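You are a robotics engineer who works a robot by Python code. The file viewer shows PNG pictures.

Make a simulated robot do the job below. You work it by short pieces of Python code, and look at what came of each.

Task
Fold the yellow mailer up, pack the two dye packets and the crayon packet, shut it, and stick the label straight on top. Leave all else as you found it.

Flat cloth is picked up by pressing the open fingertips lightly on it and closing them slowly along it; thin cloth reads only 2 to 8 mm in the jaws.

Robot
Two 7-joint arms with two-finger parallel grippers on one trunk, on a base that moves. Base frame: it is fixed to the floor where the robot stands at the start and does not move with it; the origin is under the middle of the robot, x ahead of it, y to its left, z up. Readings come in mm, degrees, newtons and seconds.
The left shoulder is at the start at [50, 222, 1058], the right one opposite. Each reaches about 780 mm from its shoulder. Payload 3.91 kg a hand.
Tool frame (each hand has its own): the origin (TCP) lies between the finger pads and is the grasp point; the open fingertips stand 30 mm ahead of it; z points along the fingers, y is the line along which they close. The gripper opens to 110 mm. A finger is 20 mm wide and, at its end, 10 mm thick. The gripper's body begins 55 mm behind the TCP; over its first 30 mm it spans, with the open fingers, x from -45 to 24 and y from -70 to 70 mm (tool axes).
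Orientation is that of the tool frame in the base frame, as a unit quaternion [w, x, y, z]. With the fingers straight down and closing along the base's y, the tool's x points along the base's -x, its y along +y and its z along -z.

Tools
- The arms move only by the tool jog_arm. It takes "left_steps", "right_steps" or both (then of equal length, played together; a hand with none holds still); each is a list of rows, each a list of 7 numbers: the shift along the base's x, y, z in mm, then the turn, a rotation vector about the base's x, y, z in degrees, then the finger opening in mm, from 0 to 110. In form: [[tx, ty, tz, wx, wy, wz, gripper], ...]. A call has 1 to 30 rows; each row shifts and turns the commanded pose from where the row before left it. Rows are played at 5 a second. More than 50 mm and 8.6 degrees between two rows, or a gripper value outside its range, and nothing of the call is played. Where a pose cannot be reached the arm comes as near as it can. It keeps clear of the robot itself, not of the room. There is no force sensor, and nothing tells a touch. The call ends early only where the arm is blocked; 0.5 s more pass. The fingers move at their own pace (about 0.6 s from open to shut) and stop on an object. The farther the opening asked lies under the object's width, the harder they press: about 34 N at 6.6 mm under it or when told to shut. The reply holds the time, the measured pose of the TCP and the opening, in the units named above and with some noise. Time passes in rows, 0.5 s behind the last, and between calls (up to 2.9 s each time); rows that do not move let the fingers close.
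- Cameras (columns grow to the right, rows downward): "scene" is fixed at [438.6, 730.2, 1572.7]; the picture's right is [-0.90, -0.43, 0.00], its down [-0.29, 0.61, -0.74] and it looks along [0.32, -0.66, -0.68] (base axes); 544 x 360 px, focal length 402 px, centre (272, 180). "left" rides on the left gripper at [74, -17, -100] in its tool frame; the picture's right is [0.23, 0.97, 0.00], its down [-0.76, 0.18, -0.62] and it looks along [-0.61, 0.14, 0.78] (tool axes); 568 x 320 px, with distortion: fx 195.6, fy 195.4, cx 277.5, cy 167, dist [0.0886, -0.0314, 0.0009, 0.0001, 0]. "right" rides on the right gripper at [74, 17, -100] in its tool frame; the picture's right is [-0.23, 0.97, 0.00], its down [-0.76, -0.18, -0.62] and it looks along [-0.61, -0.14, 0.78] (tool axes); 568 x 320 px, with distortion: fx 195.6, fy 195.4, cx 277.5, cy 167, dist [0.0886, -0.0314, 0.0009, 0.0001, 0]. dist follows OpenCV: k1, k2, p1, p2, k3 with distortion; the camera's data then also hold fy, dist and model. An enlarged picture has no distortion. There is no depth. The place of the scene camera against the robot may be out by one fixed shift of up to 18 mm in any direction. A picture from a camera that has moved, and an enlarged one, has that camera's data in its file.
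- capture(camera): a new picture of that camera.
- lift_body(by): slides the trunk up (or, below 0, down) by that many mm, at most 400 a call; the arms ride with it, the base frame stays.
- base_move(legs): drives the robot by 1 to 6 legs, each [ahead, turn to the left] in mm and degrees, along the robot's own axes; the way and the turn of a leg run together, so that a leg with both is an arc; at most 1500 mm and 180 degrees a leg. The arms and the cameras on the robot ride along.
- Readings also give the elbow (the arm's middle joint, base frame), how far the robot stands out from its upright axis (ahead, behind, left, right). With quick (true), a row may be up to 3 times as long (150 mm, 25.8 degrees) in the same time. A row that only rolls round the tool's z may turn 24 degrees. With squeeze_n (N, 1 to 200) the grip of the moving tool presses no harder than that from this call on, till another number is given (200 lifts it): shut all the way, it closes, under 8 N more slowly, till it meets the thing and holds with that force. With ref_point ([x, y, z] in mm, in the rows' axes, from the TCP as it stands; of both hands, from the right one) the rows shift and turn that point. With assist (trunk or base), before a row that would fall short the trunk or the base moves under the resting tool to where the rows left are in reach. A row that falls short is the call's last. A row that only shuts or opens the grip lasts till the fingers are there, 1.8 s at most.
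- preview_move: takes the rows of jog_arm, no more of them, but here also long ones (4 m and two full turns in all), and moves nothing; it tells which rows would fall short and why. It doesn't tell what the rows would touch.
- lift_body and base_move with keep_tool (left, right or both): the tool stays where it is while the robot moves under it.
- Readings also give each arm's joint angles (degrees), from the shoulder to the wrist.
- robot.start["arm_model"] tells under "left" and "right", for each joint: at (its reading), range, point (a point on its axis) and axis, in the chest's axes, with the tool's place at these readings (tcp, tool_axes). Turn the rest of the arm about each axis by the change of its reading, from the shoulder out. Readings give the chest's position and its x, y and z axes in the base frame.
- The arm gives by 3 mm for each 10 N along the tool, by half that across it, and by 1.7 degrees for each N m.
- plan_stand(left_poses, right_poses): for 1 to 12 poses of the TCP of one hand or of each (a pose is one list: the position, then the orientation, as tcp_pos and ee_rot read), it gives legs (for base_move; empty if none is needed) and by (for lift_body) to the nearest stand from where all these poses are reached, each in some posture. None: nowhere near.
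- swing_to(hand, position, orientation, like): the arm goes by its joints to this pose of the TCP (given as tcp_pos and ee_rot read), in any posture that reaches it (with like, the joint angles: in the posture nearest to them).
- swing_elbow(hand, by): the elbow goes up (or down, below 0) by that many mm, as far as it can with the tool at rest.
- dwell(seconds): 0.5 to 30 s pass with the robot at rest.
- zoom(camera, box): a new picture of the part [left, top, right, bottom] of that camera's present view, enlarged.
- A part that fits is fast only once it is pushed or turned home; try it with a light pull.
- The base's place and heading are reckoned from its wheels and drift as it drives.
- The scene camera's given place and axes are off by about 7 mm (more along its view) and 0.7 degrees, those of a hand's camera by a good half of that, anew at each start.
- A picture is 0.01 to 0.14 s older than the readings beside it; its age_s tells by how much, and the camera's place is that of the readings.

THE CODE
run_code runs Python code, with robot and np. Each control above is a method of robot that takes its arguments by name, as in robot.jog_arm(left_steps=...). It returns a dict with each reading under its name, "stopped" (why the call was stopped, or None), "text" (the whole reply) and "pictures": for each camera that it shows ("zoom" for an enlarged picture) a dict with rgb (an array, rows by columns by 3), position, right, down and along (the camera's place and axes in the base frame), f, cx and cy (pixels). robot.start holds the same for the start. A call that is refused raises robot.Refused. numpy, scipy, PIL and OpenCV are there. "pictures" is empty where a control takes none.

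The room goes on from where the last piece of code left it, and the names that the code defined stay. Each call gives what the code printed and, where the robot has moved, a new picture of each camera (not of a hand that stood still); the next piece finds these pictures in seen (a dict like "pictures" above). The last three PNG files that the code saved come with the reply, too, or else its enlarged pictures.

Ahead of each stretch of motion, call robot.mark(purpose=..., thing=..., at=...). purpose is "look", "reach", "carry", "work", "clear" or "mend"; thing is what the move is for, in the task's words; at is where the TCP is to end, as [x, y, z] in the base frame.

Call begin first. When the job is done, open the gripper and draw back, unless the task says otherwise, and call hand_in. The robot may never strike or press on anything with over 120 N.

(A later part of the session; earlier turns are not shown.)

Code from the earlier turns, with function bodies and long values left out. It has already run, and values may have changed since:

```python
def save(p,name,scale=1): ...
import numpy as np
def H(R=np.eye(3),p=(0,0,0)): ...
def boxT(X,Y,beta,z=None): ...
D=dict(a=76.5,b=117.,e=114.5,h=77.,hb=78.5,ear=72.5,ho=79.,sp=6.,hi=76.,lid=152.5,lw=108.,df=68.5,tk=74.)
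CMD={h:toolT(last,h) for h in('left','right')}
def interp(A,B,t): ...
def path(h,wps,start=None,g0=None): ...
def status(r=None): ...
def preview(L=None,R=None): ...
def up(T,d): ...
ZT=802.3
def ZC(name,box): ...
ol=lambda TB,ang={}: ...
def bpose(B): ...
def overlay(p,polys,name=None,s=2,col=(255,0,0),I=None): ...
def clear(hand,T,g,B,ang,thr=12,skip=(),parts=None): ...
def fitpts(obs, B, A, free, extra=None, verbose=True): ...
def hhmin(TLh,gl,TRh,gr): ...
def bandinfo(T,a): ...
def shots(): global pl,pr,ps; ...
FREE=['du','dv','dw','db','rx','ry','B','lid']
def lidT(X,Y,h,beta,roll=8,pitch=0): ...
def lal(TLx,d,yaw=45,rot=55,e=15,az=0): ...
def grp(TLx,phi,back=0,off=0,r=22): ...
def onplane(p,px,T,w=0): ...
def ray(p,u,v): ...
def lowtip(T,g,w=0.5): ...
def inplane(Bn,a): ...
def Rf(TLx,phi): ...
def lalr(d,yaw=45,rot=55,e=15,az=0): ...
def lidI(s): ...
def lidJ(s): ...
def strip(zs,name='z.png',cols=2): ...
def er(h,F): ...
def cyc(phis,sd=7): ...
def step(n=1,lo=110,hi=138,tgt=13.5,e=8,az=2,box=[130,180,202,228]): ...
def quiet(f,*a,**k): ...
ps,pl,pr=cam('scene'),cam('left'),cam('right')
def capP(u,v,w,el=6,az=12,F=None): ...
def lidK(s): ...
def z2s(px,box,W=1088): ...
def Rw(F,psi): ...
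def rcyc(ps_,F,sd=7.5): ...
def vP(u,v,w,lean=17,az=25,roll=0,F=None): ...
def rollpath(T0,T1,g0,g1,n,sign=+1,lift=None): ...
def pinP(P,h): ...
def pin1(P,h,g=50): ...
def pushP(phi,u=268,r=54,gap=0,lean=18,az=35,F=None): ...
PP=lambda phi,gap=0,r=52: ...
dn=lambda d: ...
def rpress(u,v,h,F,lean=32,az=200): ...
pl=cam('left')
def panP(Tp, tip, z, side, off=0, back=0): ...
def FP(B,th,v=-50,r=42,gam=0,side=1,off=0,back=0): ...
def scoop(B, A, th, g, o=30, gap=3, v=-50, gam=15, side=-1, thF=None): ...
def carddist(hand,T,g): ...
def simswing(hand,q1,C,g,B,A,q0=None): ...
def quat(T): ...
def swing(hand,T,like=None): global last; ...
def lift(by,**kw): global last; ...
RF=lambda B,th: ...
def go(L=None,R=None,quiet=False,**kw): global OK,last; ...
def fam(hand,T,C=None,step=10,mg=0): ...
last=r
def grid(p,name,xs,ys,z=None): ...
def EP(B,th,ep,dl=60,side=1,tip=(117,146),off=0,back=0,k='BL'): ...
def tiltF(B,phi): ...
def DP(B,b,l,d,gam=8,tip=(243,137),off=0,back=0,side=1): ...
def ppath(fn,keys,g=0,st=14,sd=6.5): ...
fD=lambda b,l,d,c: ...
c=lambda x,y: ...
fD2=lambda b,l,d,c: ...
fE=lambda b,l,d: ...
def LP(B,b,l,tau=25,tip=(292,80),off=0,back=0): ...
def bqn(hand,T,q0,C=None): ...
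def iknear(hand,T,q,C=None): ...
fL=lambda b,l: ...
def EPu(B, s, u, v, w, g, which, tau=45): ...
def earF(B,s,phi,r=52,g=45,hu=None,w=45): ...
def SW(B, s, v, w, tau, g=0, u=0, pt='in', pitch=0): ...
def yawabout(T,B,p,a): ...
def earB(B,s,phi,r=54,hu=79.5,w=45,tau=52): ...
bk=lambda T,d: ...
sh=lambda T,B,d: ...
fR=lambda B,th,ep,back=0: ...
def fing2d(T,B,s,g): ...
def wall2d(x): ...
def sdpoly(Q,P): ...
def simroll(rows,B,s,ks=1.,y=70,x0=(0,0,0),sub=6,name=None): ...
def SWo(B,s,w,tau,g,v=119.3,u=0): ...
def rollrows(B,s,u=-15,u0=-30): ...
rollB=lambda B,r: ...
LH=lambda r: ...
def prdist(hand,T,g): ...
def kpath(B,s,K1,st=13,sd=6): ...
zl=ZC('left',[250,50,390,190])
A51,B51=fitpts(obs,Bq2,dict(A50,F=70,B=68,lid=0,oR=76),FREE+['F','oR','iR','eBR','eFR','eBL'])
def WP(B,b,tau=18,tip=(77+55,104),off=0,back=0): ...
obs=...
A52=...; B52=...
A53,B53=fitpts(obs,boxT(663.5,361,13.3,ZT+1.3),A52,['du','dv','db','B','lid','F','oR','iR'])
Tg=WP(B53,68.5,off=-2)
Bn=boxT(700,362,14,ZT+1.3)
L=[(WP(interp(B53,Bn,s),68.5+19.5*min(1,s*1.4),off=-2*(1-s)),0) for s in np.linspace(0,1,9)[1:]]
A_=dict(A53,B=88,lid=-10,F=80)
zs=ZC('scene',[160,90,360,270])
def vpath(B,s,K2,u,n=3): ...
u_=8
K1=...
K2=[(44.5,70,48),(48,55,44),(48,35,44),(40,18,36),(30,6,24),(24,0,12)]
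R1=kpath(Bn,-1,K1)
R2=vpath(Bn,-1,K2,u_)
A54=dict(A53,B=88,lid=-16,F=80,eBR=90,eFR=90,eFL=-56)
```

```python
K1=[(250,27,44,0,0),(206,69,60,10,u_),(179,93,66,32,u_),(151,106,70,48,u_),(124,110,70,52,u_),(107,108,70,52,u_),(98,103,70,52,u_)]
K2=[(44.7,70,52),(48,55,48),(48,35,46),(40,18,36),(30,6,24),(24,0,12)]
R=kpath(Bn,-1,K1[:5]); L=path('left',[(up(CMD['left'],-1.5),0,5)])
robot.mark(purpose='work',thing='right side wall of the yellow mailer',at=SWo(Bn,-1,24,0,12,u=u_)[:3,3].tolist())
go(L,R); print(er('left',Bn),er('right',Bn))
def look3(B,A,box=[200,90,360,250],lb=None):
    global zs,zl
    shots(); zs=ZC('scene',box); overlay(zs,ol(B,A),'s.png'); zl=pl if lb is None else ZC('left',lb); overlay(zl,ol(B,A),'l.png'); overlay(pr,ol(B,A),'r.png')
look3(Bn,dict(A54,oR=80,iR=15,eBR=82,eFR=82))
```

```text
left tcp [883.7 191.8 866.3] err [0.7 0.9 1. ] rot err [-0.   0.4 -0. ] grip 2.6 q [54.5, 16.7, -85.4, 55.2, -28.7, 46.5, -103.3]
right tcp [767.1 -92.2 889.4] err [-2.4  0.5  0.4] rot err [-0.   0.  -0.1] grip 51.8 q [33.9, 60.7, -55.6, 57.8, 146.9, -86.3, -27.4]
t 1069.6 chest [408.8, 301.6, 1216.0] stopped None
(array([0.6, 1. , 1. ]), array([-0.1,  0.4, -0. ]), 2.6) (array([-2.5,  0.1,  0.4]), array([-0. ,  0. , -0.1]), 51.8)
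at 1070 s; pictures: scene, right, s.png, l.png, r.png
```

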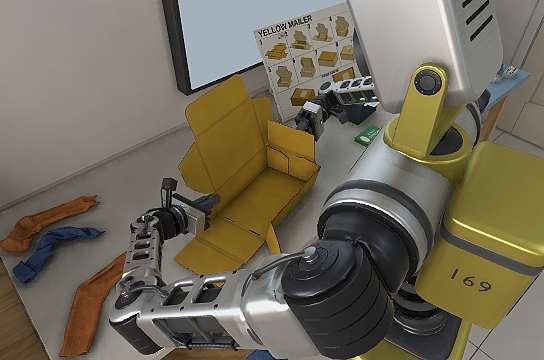

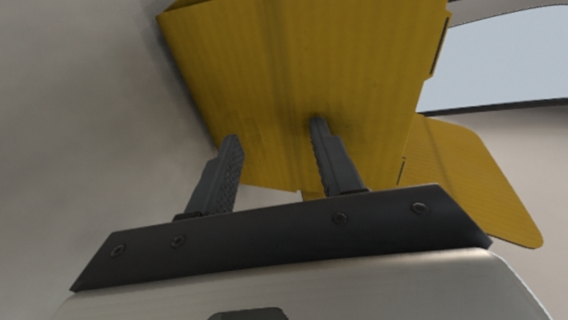

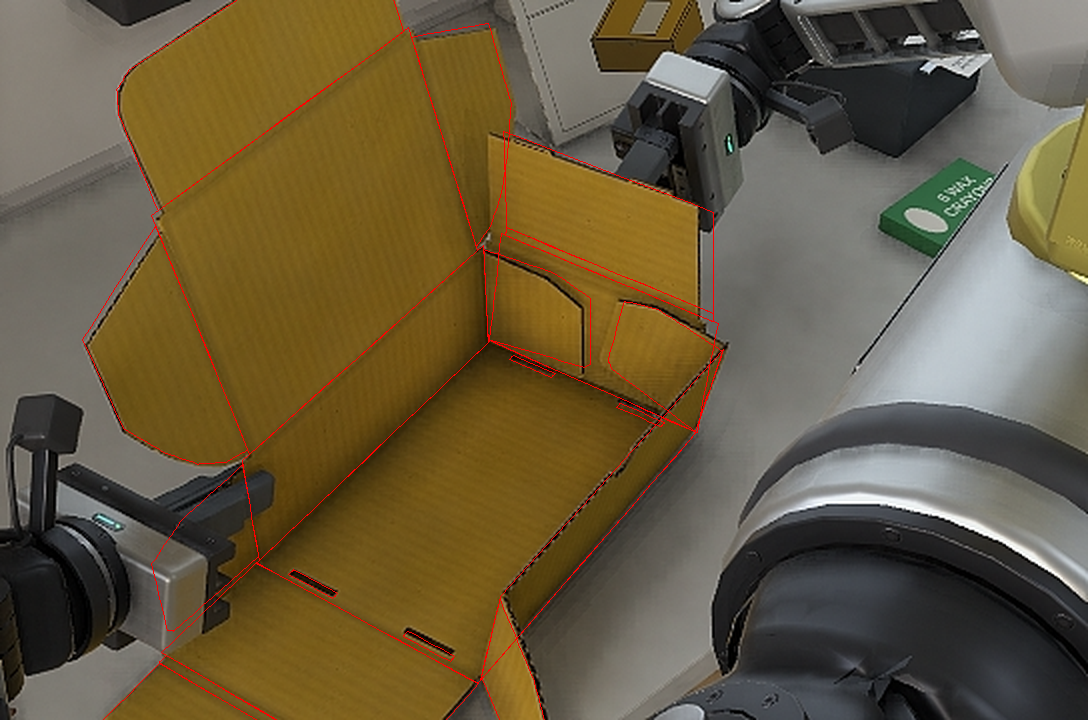

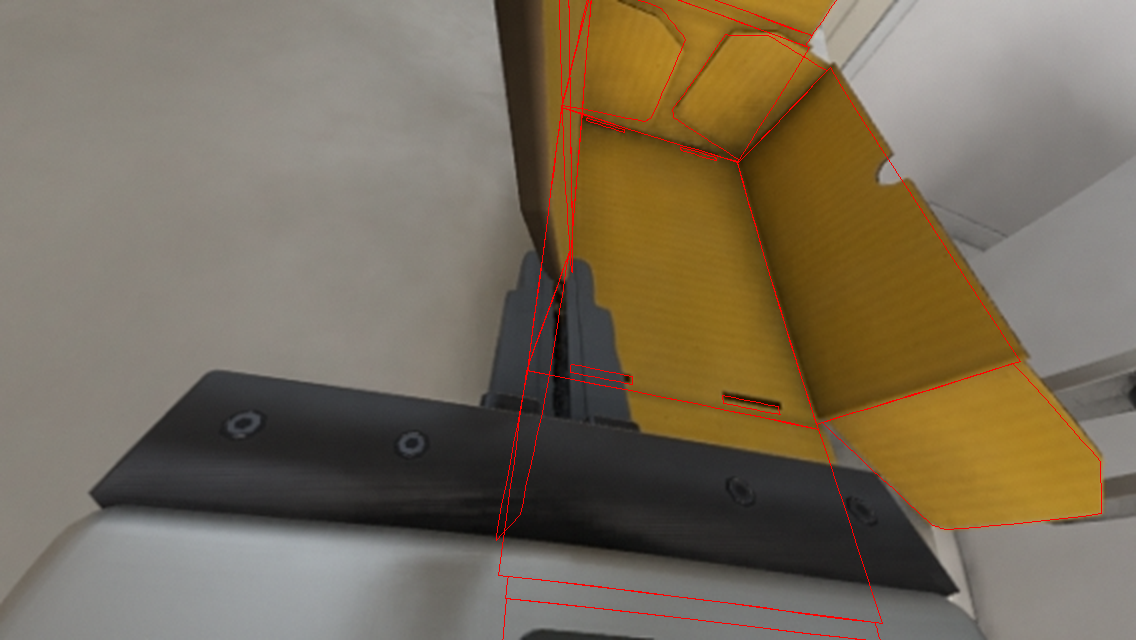

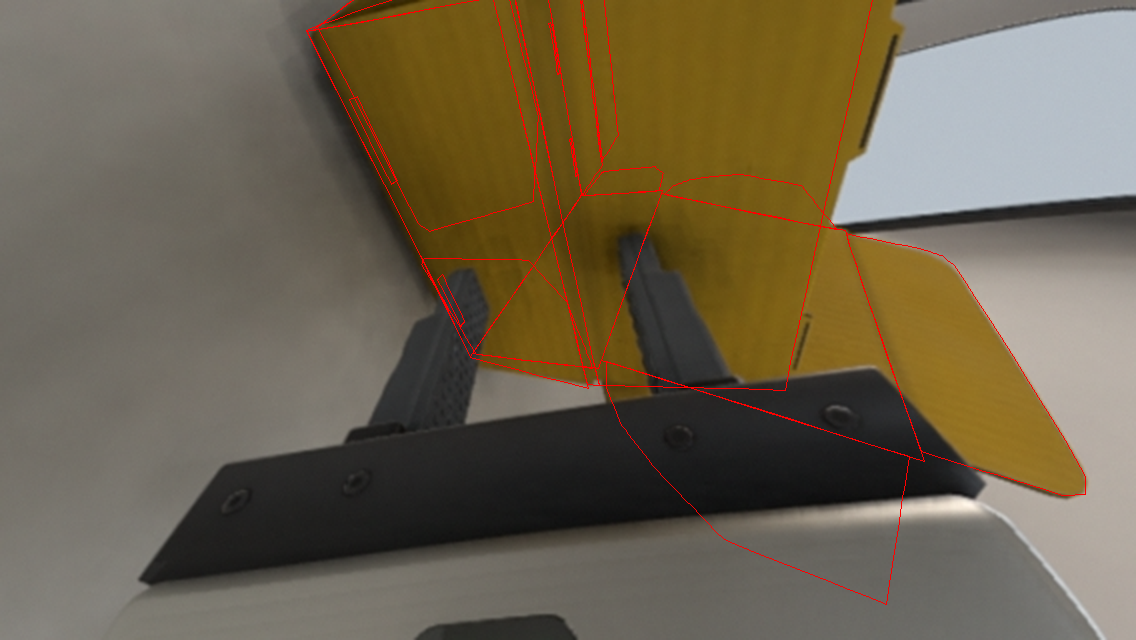

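```python
def errs(B): 
    a,b=er('left',B),er('right',B); print('L',a,'R',b); return max(np.abs(a[0]).max(),np.abs(b[0]).max())
go(None,kpath(Bn,-1,K1[4:],st=8),quiet=True); e_=errs(Bn)
if OK and e_<5:
    go(None,vpath(Bn,-1,K2[:2],u_),quiet=True); errs(Bn)
look3(Bn,dict(A54,oR=90,iR=85))
```

```text
L (array([1.5, 2. , 1.8]), array([ 0.3,  0.1, -0. ]), 2.6) R (array([ 0.1, -3.2,  1.9]), array([ 0.1,  0.1, -0.2]), 51.8)
L (array([1.5, 1.9, 1.8]), array([-0. , -0.1,  0.1]), 2.6) R (array([ 0.6, -0.8,  1.8]), array([ 0.4, -0.3, -0.2]), 48.4)
at 1072 s; pictures: scene, right, s.png, l.png, r.png
```

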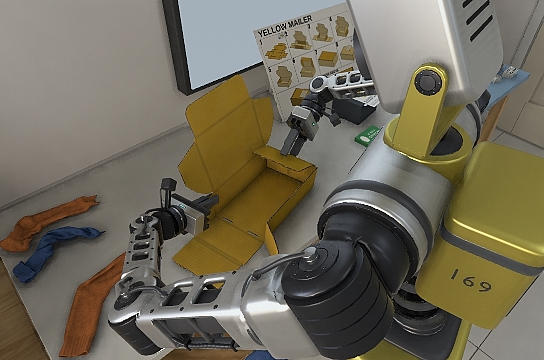

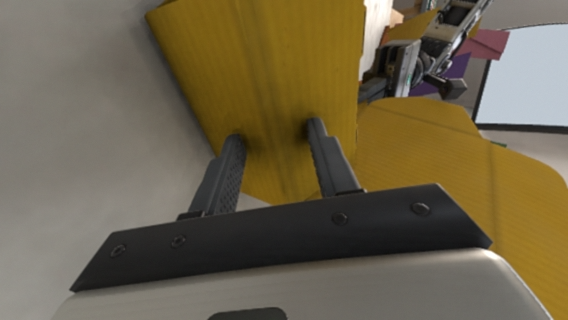

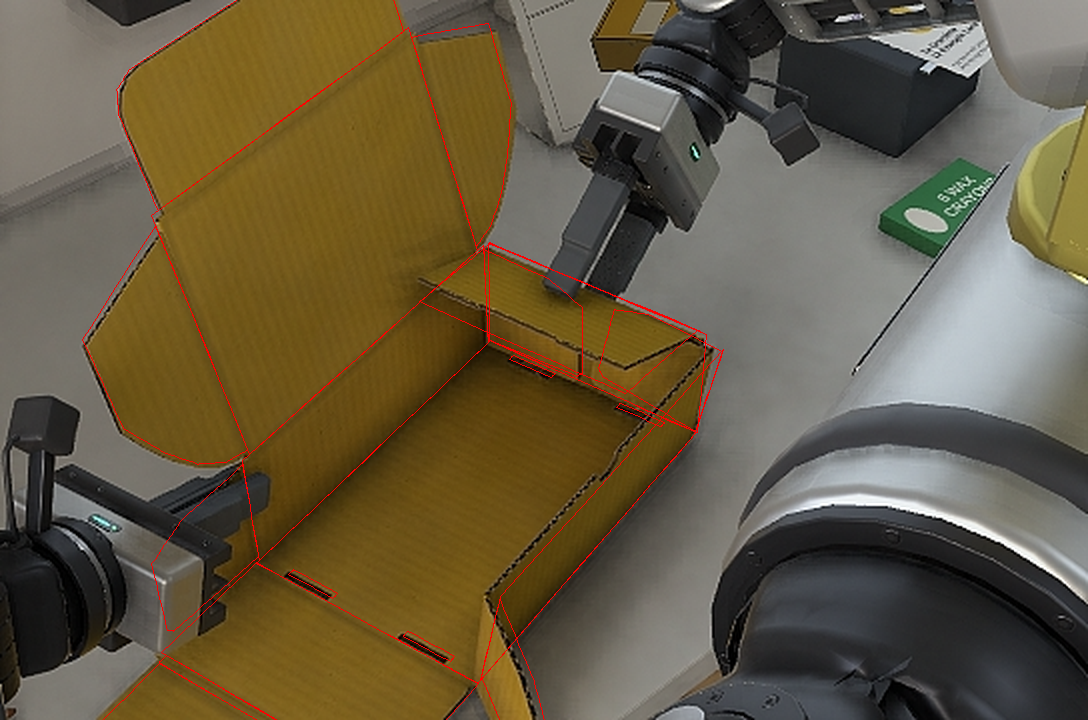

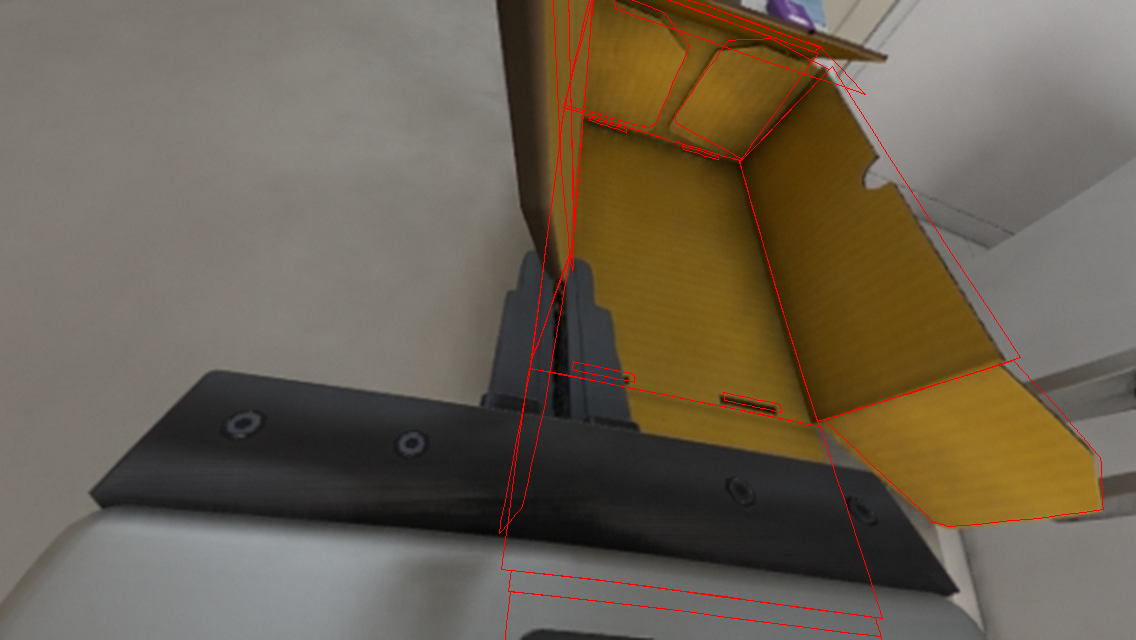

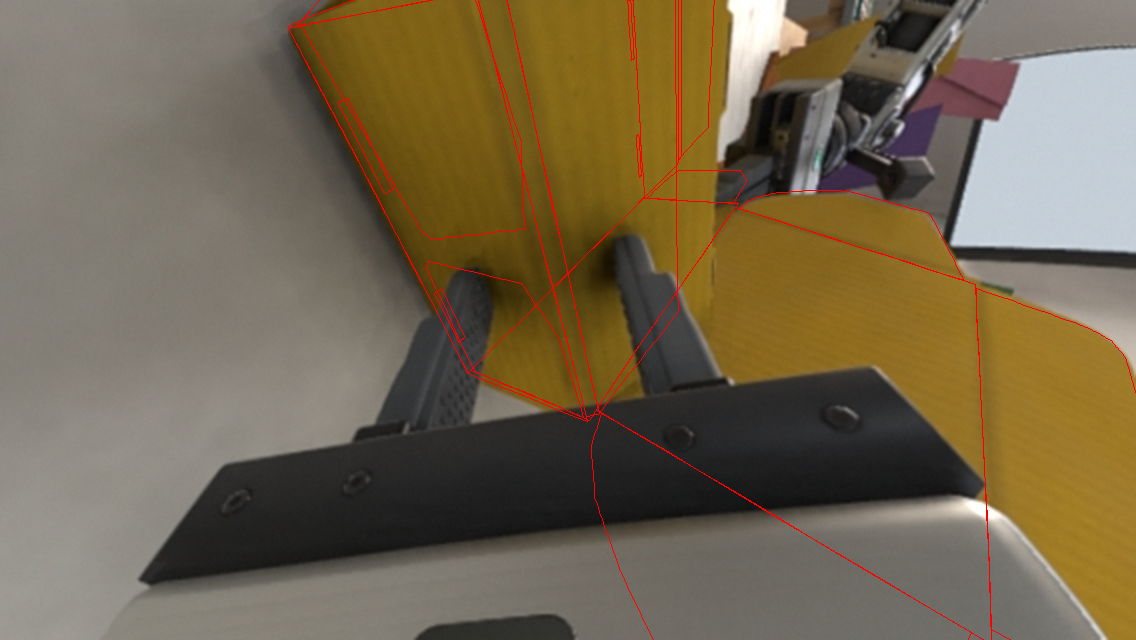

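```python
Bn2=Bn@H(np.eye(3),(0,1.0,0))
R=vpath(Bn2,-1,K2[1:3],u_); preview(None,R); go(None,R,quiet=True); e_=errs(Bn)
if OK and e_<5:
    go(None,vpath(Bn2,-1,K2[2:4],u_),quiet=True); e_=errs(Bn)
print(last['right_joint angles'])
look3(Bn2,dict(A54,oR=90,iR=140,F=86))
```

```text
preview 4 rows: every row is in reach
L (array([1.7, 2. , 1.8]), array([ 0.1, -0. ,  0.2]), 2.6) R (array([ 1.1, -0.6,  2.3]), array([-0.1, -0.4, -0.1]), 46.0)
L (array([1.5, 1.5, 1.8]), array([0. , 0. , 0.2]), 2.6) R (array([ 0.5, -0.1,  1.2]), array([-0.2, -0.4, -0.2]), 37.2)
[50.7, 66.5, -70.5, 99.4, 88.1, -66.1, 29.0]
at 1075 s; pictures: scene, right, s.png, l.png, r.png
```

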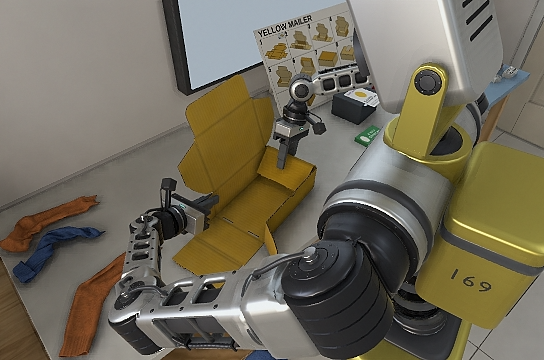

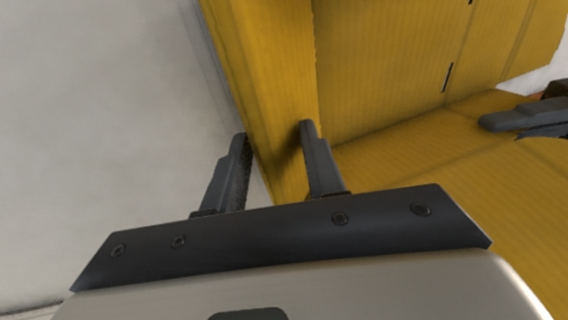

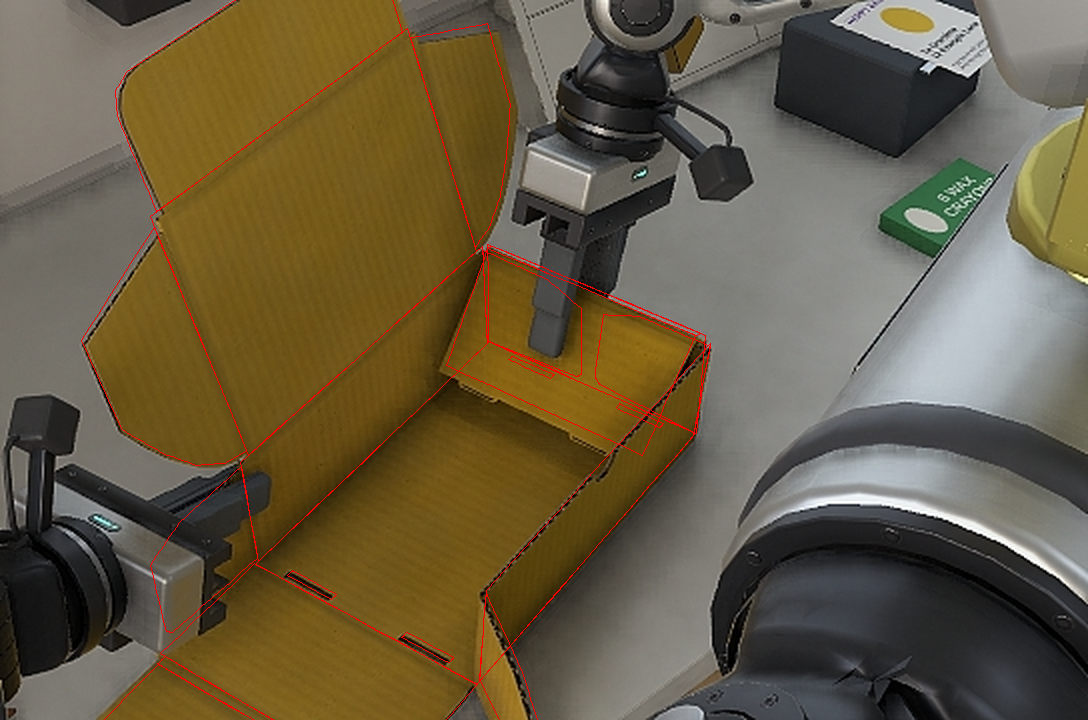

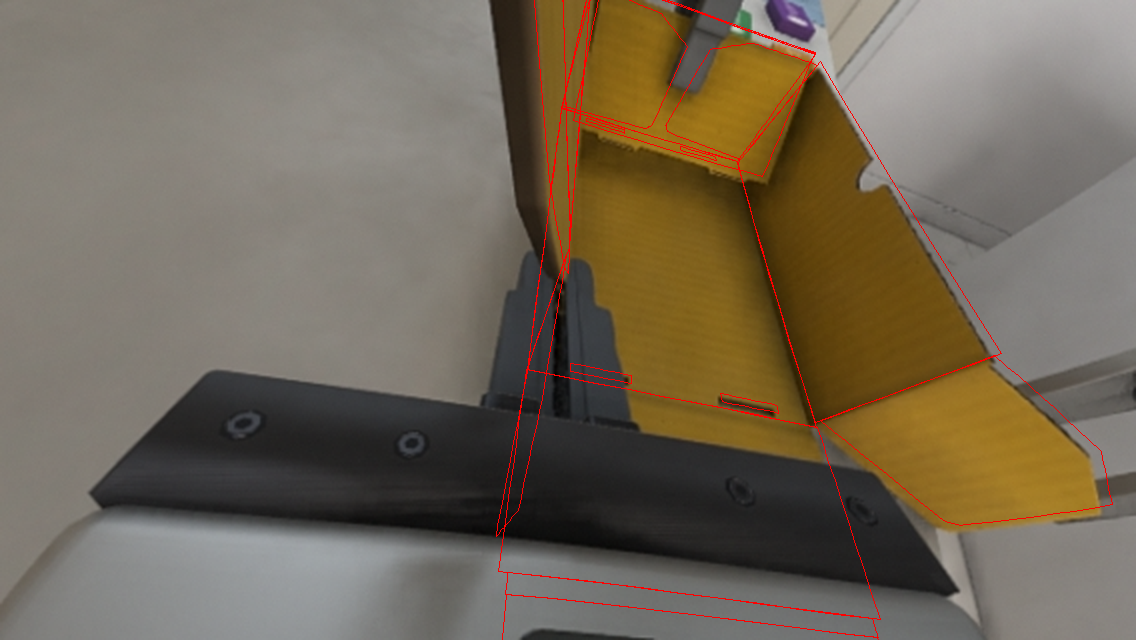

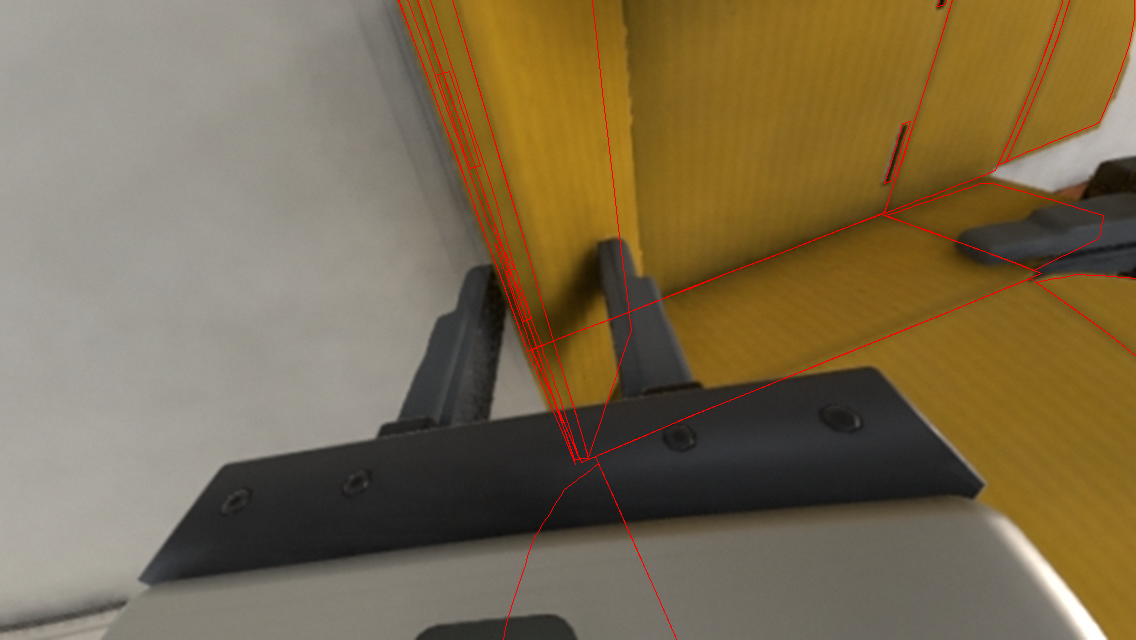

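```python
import inspect
shots(); status(); errs(Bn)
zs=ZC('scene',[170,70,370,250]); save(zs,'s.png',1) if False else None
print(zs['rgb'].shape)
from PIL import Image
Image.fromarray(zs['rgb']).save('s.png')
```

```text
left tcp [884.7 192.2 867.1] err [1.7 1.3 1.8] rot err [0.  0.  0.2] grip 2.6 q [54.5, 16.8, -85.3, 55.2, -28.8, 46.5, -103.5]
right tcp [777.8 -39.4 877.9] err [ 0.5 -0.2  1.2] rot err [-0.3 -0.4 -0.2] grip 37.2 q [50.7, 66.5, -70.5, 99.4, 88.1, -66.1, 29.0]
t 1075.4 chest [408.8, 301.8, 1216.1] stopped None
L (array([1.5, 1.5, 1.8]), array([0. , 0. , 0.2]), 2.6) R (array([ 0.5, -0.1,  1.2]), array([-0.2, -0.4, -0.2]), 37.2)
(360, 544, 3)
at 1075 s; pictures: l.png, r.png, s.png
```

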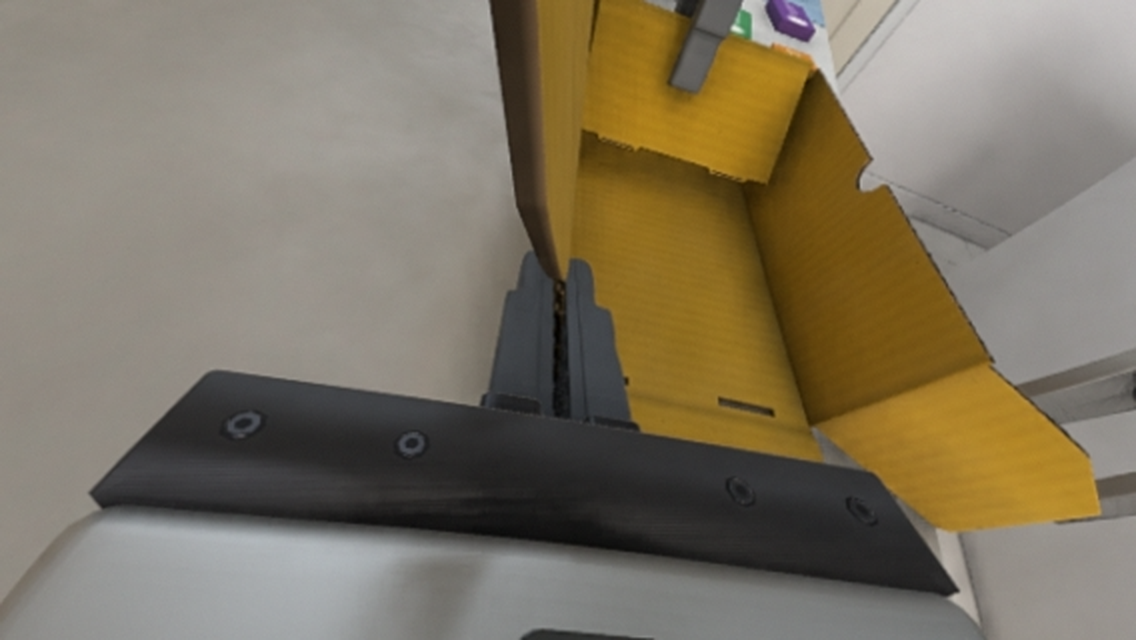

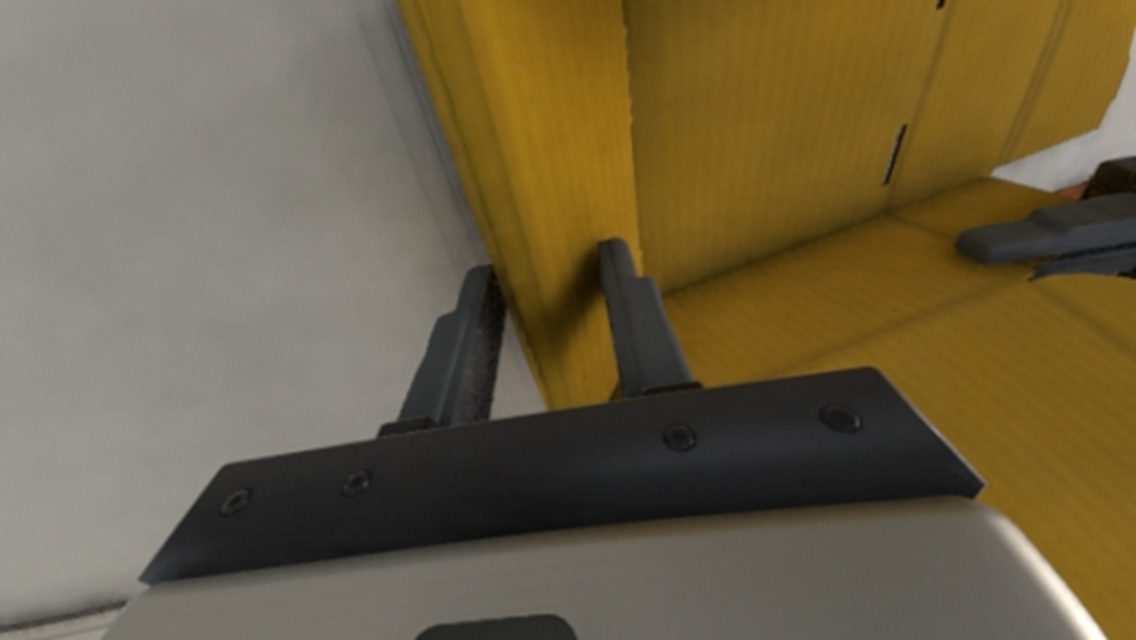

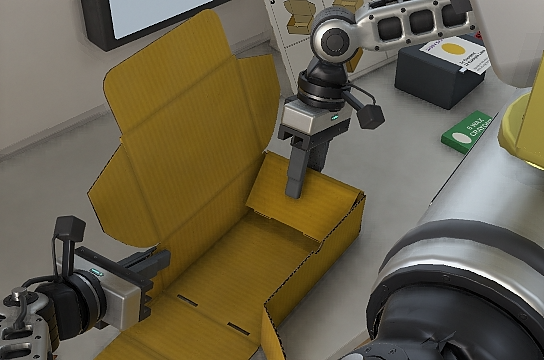

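```python
robot.mark(purpose='work',thing='yellow mailer: right inner wall down into its slots',at=[float(x) for x in SWo(Bn2,-1,24,0,12,u=8)[:3,3]])
R=vpath(Bn2,-1,K2[3:],u_); print(len(R))
r=go(None,R); errs(Bn); print(r['text'][-600:])
shots(); zl=ZC('left',[270,0,430,110]); Image.fromarray(zl['rgb']).resize((1136,640)).save('l.png')
zs=ZC('scene',[220,110,340,220]); Image.fromarray(zs['rgb']).resize((1088,720)).save('s.png')
```

```text
6
left tcp [884.4 192.4 867.1] err [1.4 1.5 1.8] rot err [ 0.1 -0.1  0.3] grip 2.6 q [54.5, 16.6, -85.3, 54.9, -28.8, 46.4, -103.6]
right tcp [779.  -37.4 869.2] err [ 1.9  3.6 12.6] rot err [ 1.1 -0.8 -0.3] grip 21.2 q [54.3, 60.6, -74.9, 102.6, 70.3, -76.7, 43.6]
t 1076.9 chest [407.3, 304.2, 1217.2] stopped None
L (array([1.2, 1.7, 1.8]), array([ 0.1, -0.1,  0.3]), 2.6) R (array([ 1.4,  3.9, 12.6]), array([ 1.2, -0.6, -0.3]), 21.2)
.6, -85.3, 54.9, -28.8, 46.4, -103.6]
left_elbow: [729.5, 550.1, 1048.8]
right_tcp_pos: [779.0, -37.4, 869.2]
right_ee_rot: [0.006, 0.075, 0.997, 0.01]
right_gripper_width: 21.2
right_joint angles: [54.3, 60.6, -74.9, 102.6, 70.3, -76.7, 43.6]
right_elbow: [540.0, -187.8, 1124.4]
right joints allow a turn about the tool's z of: [130.0, -220.0]
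trunk travel left (down, up): [-457.0, 25.0]
robot x, y, heading: [404.3, 305.2, -6.8]
stands out: [545.0, 293.0, 354.0, 538.0]
chest position: [407.3, 304.2, 1217.2]
chest axes: [[0.993, -0.1177, 0.002], [0.1177, 0.993, -0.0014], [-0.0018, 0.0017, 1.0]]
at 1077 s; pictures: scene, right, r.png, l.png, s.png
```

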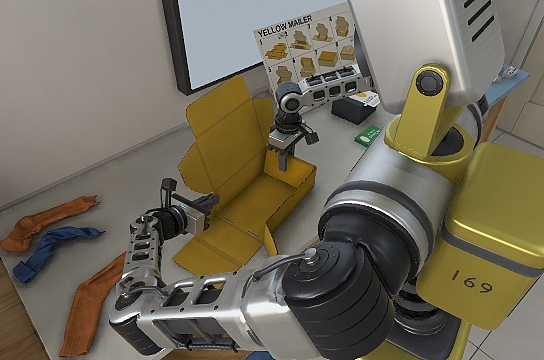

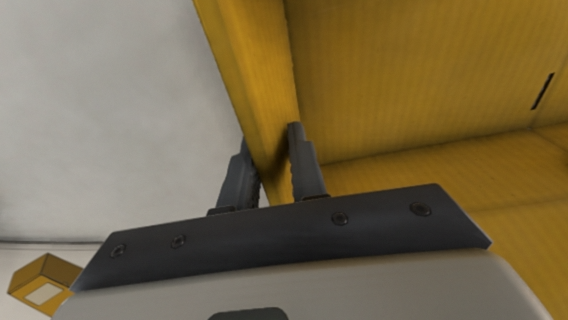

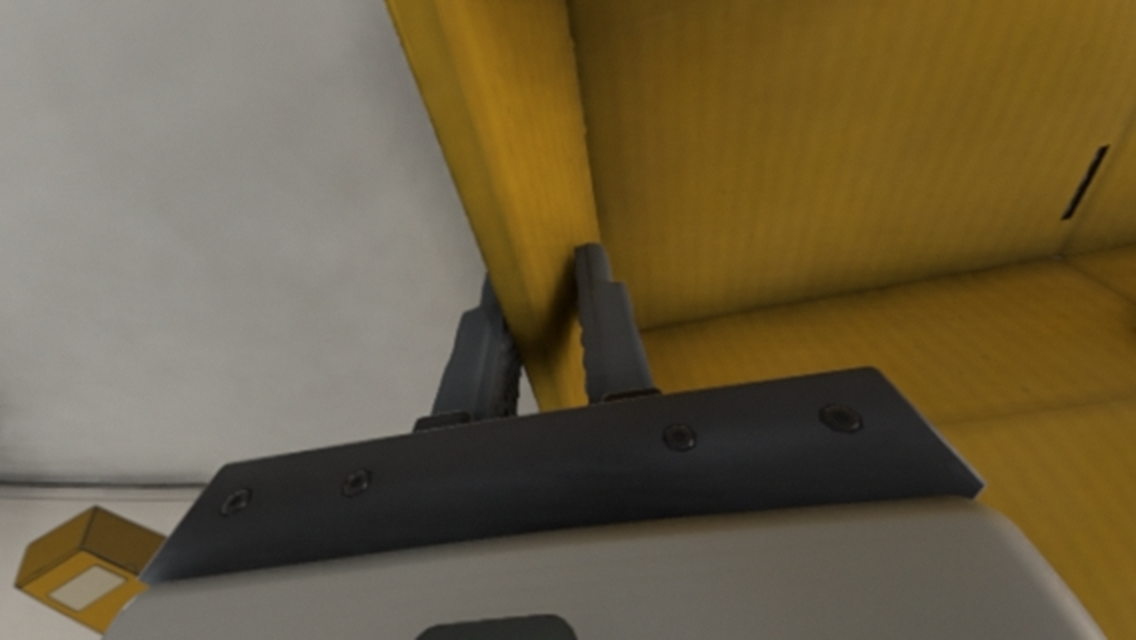

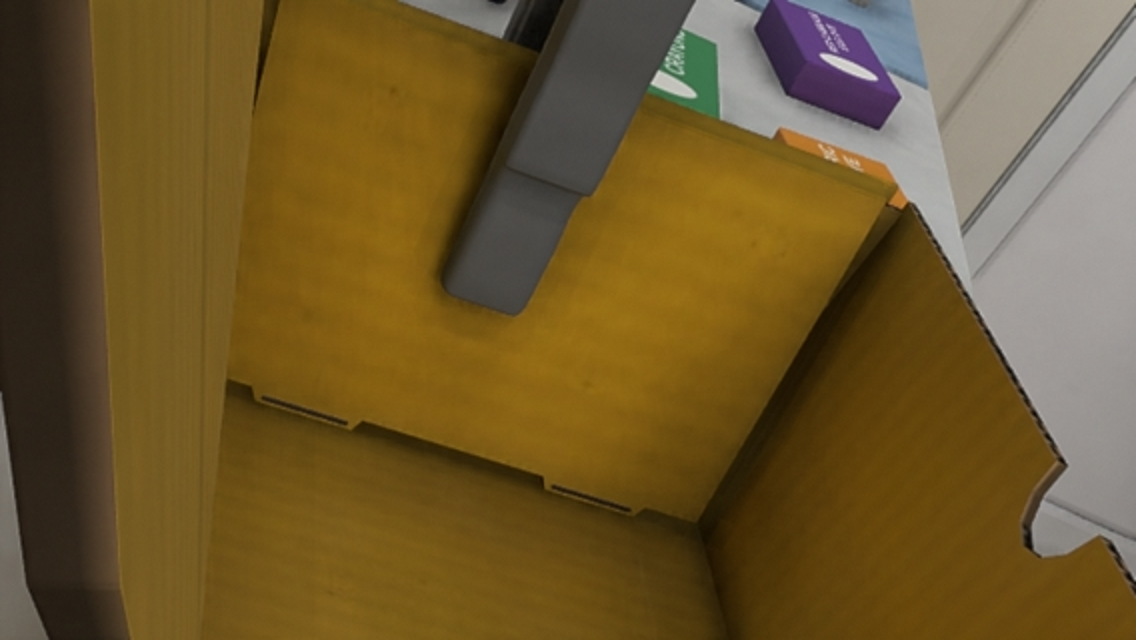

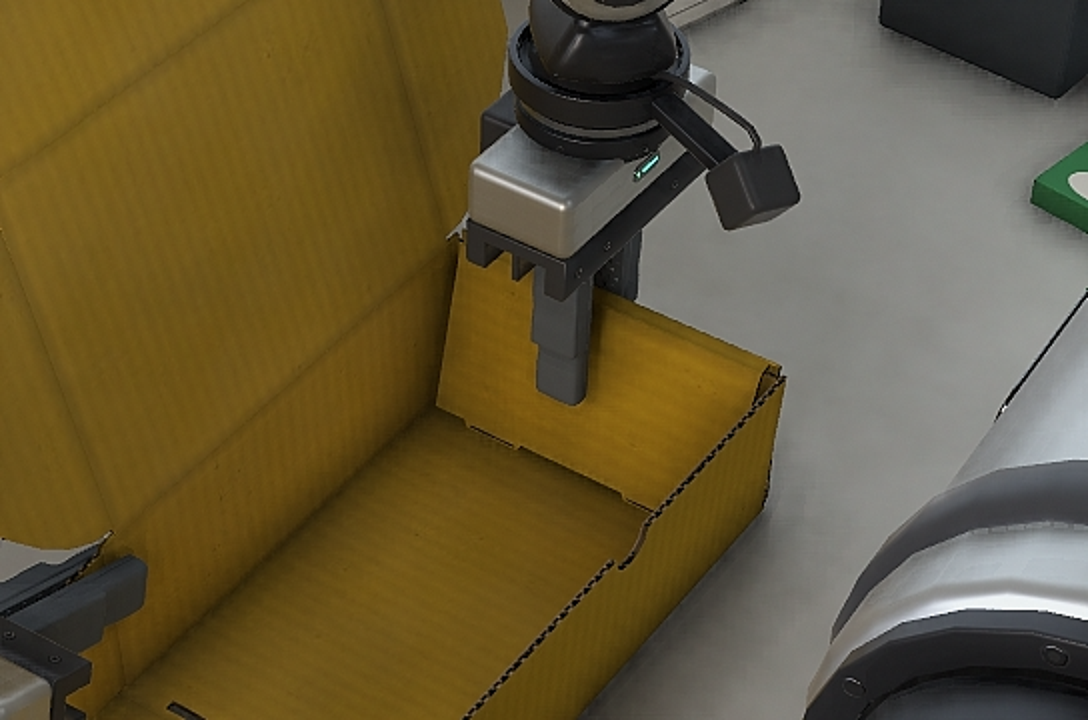

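```python
robot.mark(purpose='work',thing='yellow mailer: right inner wall down into its slots',at=[float(x) for x in SWo(Bn2,-1,38,0,12,u=8)[:3,3]])
T=SWo(Bn2,-1,37.5,0,12,u=8)
r=go(None,path('right',[(T,12,7)])); errs(Bn)
shots(); zl=ZC('left',[270,0,430,110]); Image.fromarray(zl['rgb']).resize((1136,640)).save('l.png')
zs=ZC('scene',[220,110,340,220]); Image.fromarray(zs['rgb']).resize((1088,720)).save('s.png')
```

```text
left tcp [883.8 190.4 865.8] err [ 0.8 -0.5  0.5] rot err [-0.3  0.2  0.1] grip 2.6 q [54.3, 16.6, -85.1, 55.1, -28.6, 46.6, -103.7]
right tcp [779.1 -41.3 870.6] err [ 2.  -0.3  0.5] rot err [ 1.  -0.4 -0.2] grip 19.9 q [54.5, 61.1, -74.7, 103.1, 70.5, -77.3, 43.4]
t 1077.7 chest [408.6, 301.7, 1215.9] stopped None
L (array([ 0.9, -0.4,  0.5]), array([-0.3,  0.1,  0.1]), 2.6) R (array([2. , 0. , 0.5]), array([ 1.1, -0.3, -0.2]), 19.9)
at 1078 s; pictures: scene, right, r.png, l.png, s.png
```

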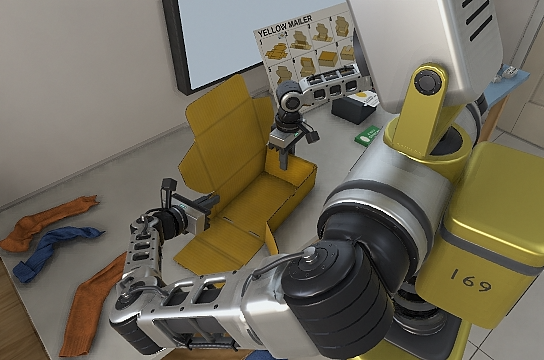

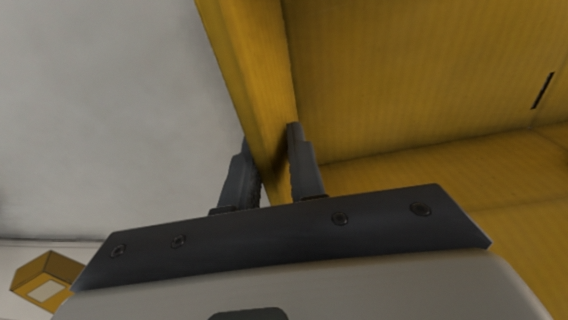

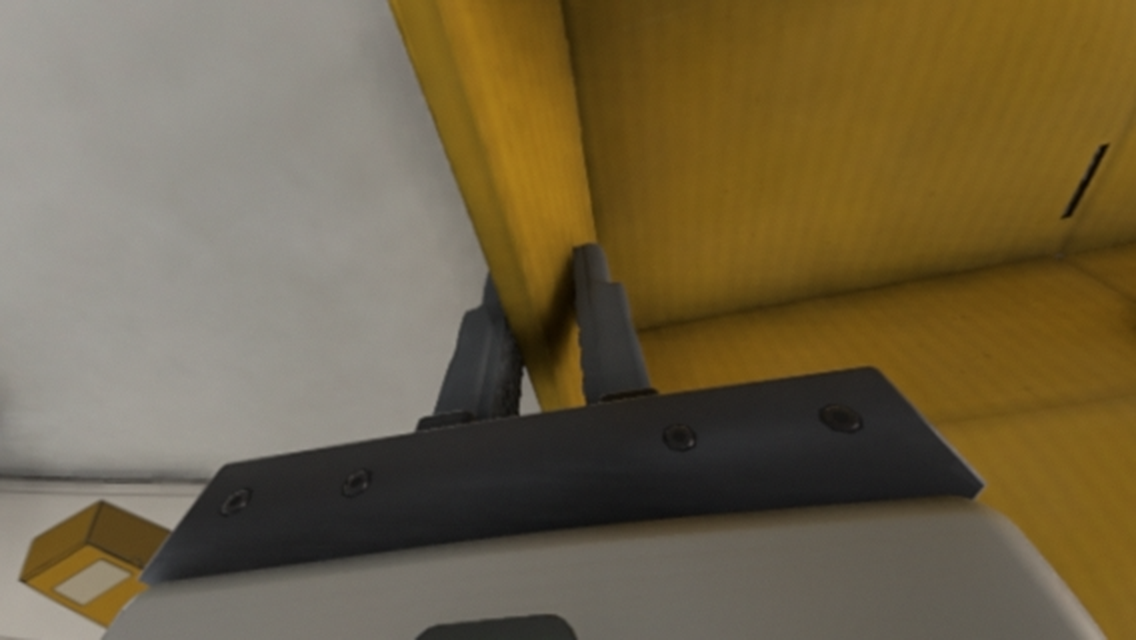

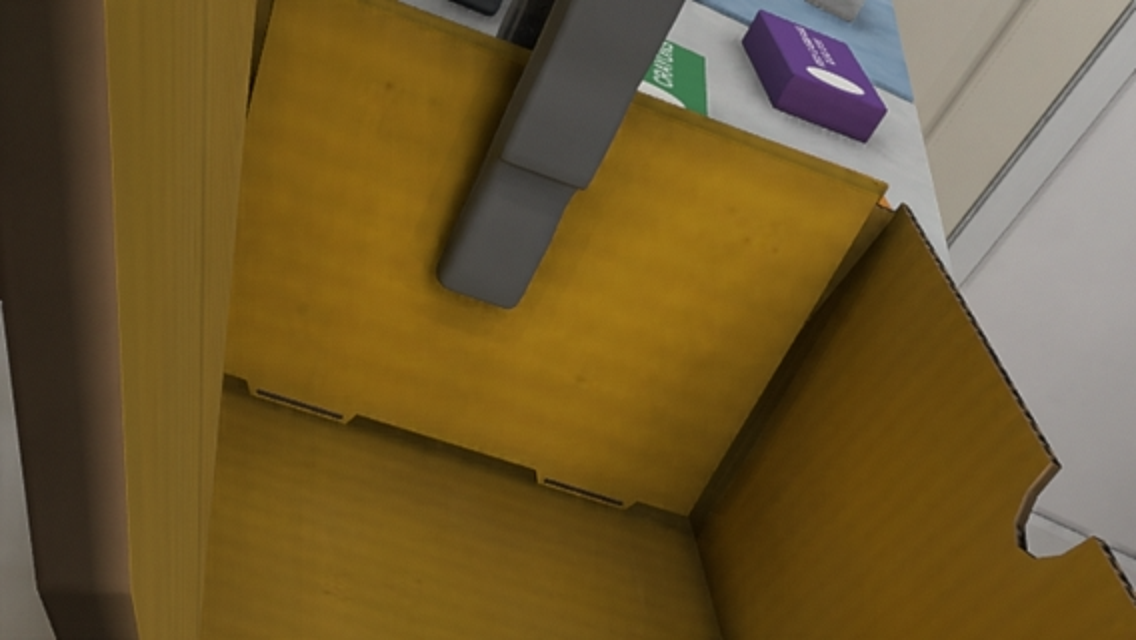

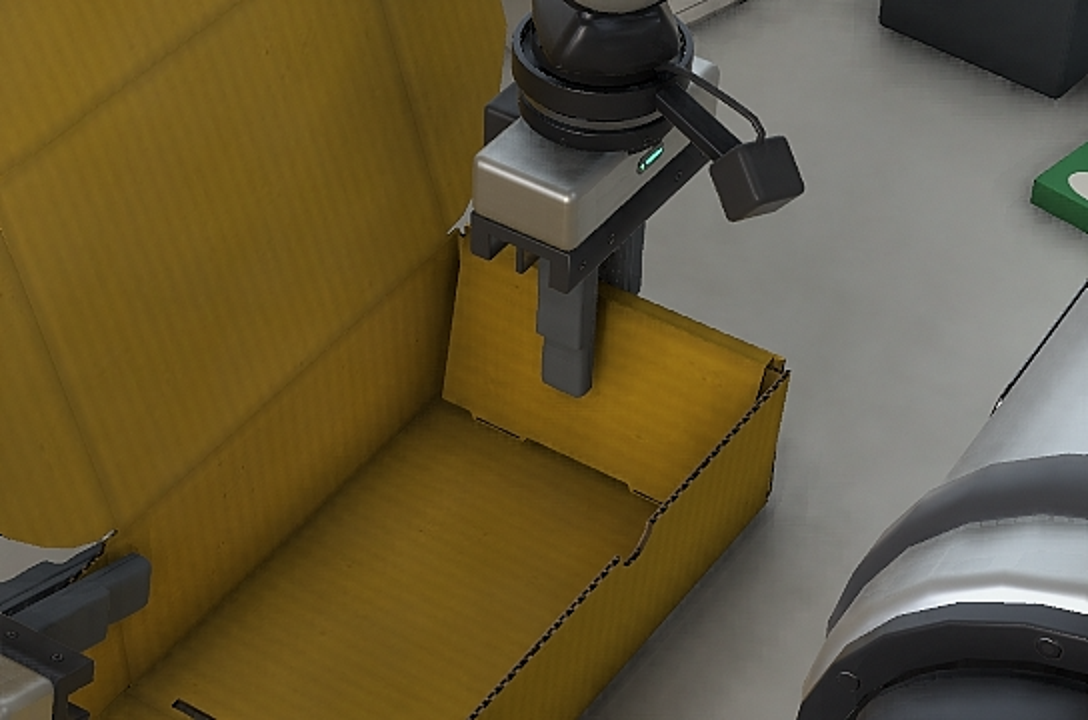

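```python
def zz(name,box,fn,size=(1136,720)):
    p=ZC(name,box); im=Image.fromarray(p['rgb']); s=min(size[0]/im.width,size[1]/im.height); im.resize((int(im.width*s),int(im.height*s)),Image.LANCZOS).save(fn); return p
z1=zz('scene',[280,152,340,192],'a.png'); z2=zz('left',[295,45,385,95],'b.png'); z3=zz('scene',[255,130,315,190],'c.png')
print(D)
```

```text
{'a': 77.0, 'b': 117.5, 'e': 115.0, 'h': 77.5, 'hb': 78.5, 'ear': 72.5, 'ho': 79.5, 'sp': 6.0, 'hi': 77.0, 'lid': 149.5, 'lw': 108.5, 'df': 68.5, 'tk': 70.0}
at 1078 s; pictures: a.png, b.png, c.png
```

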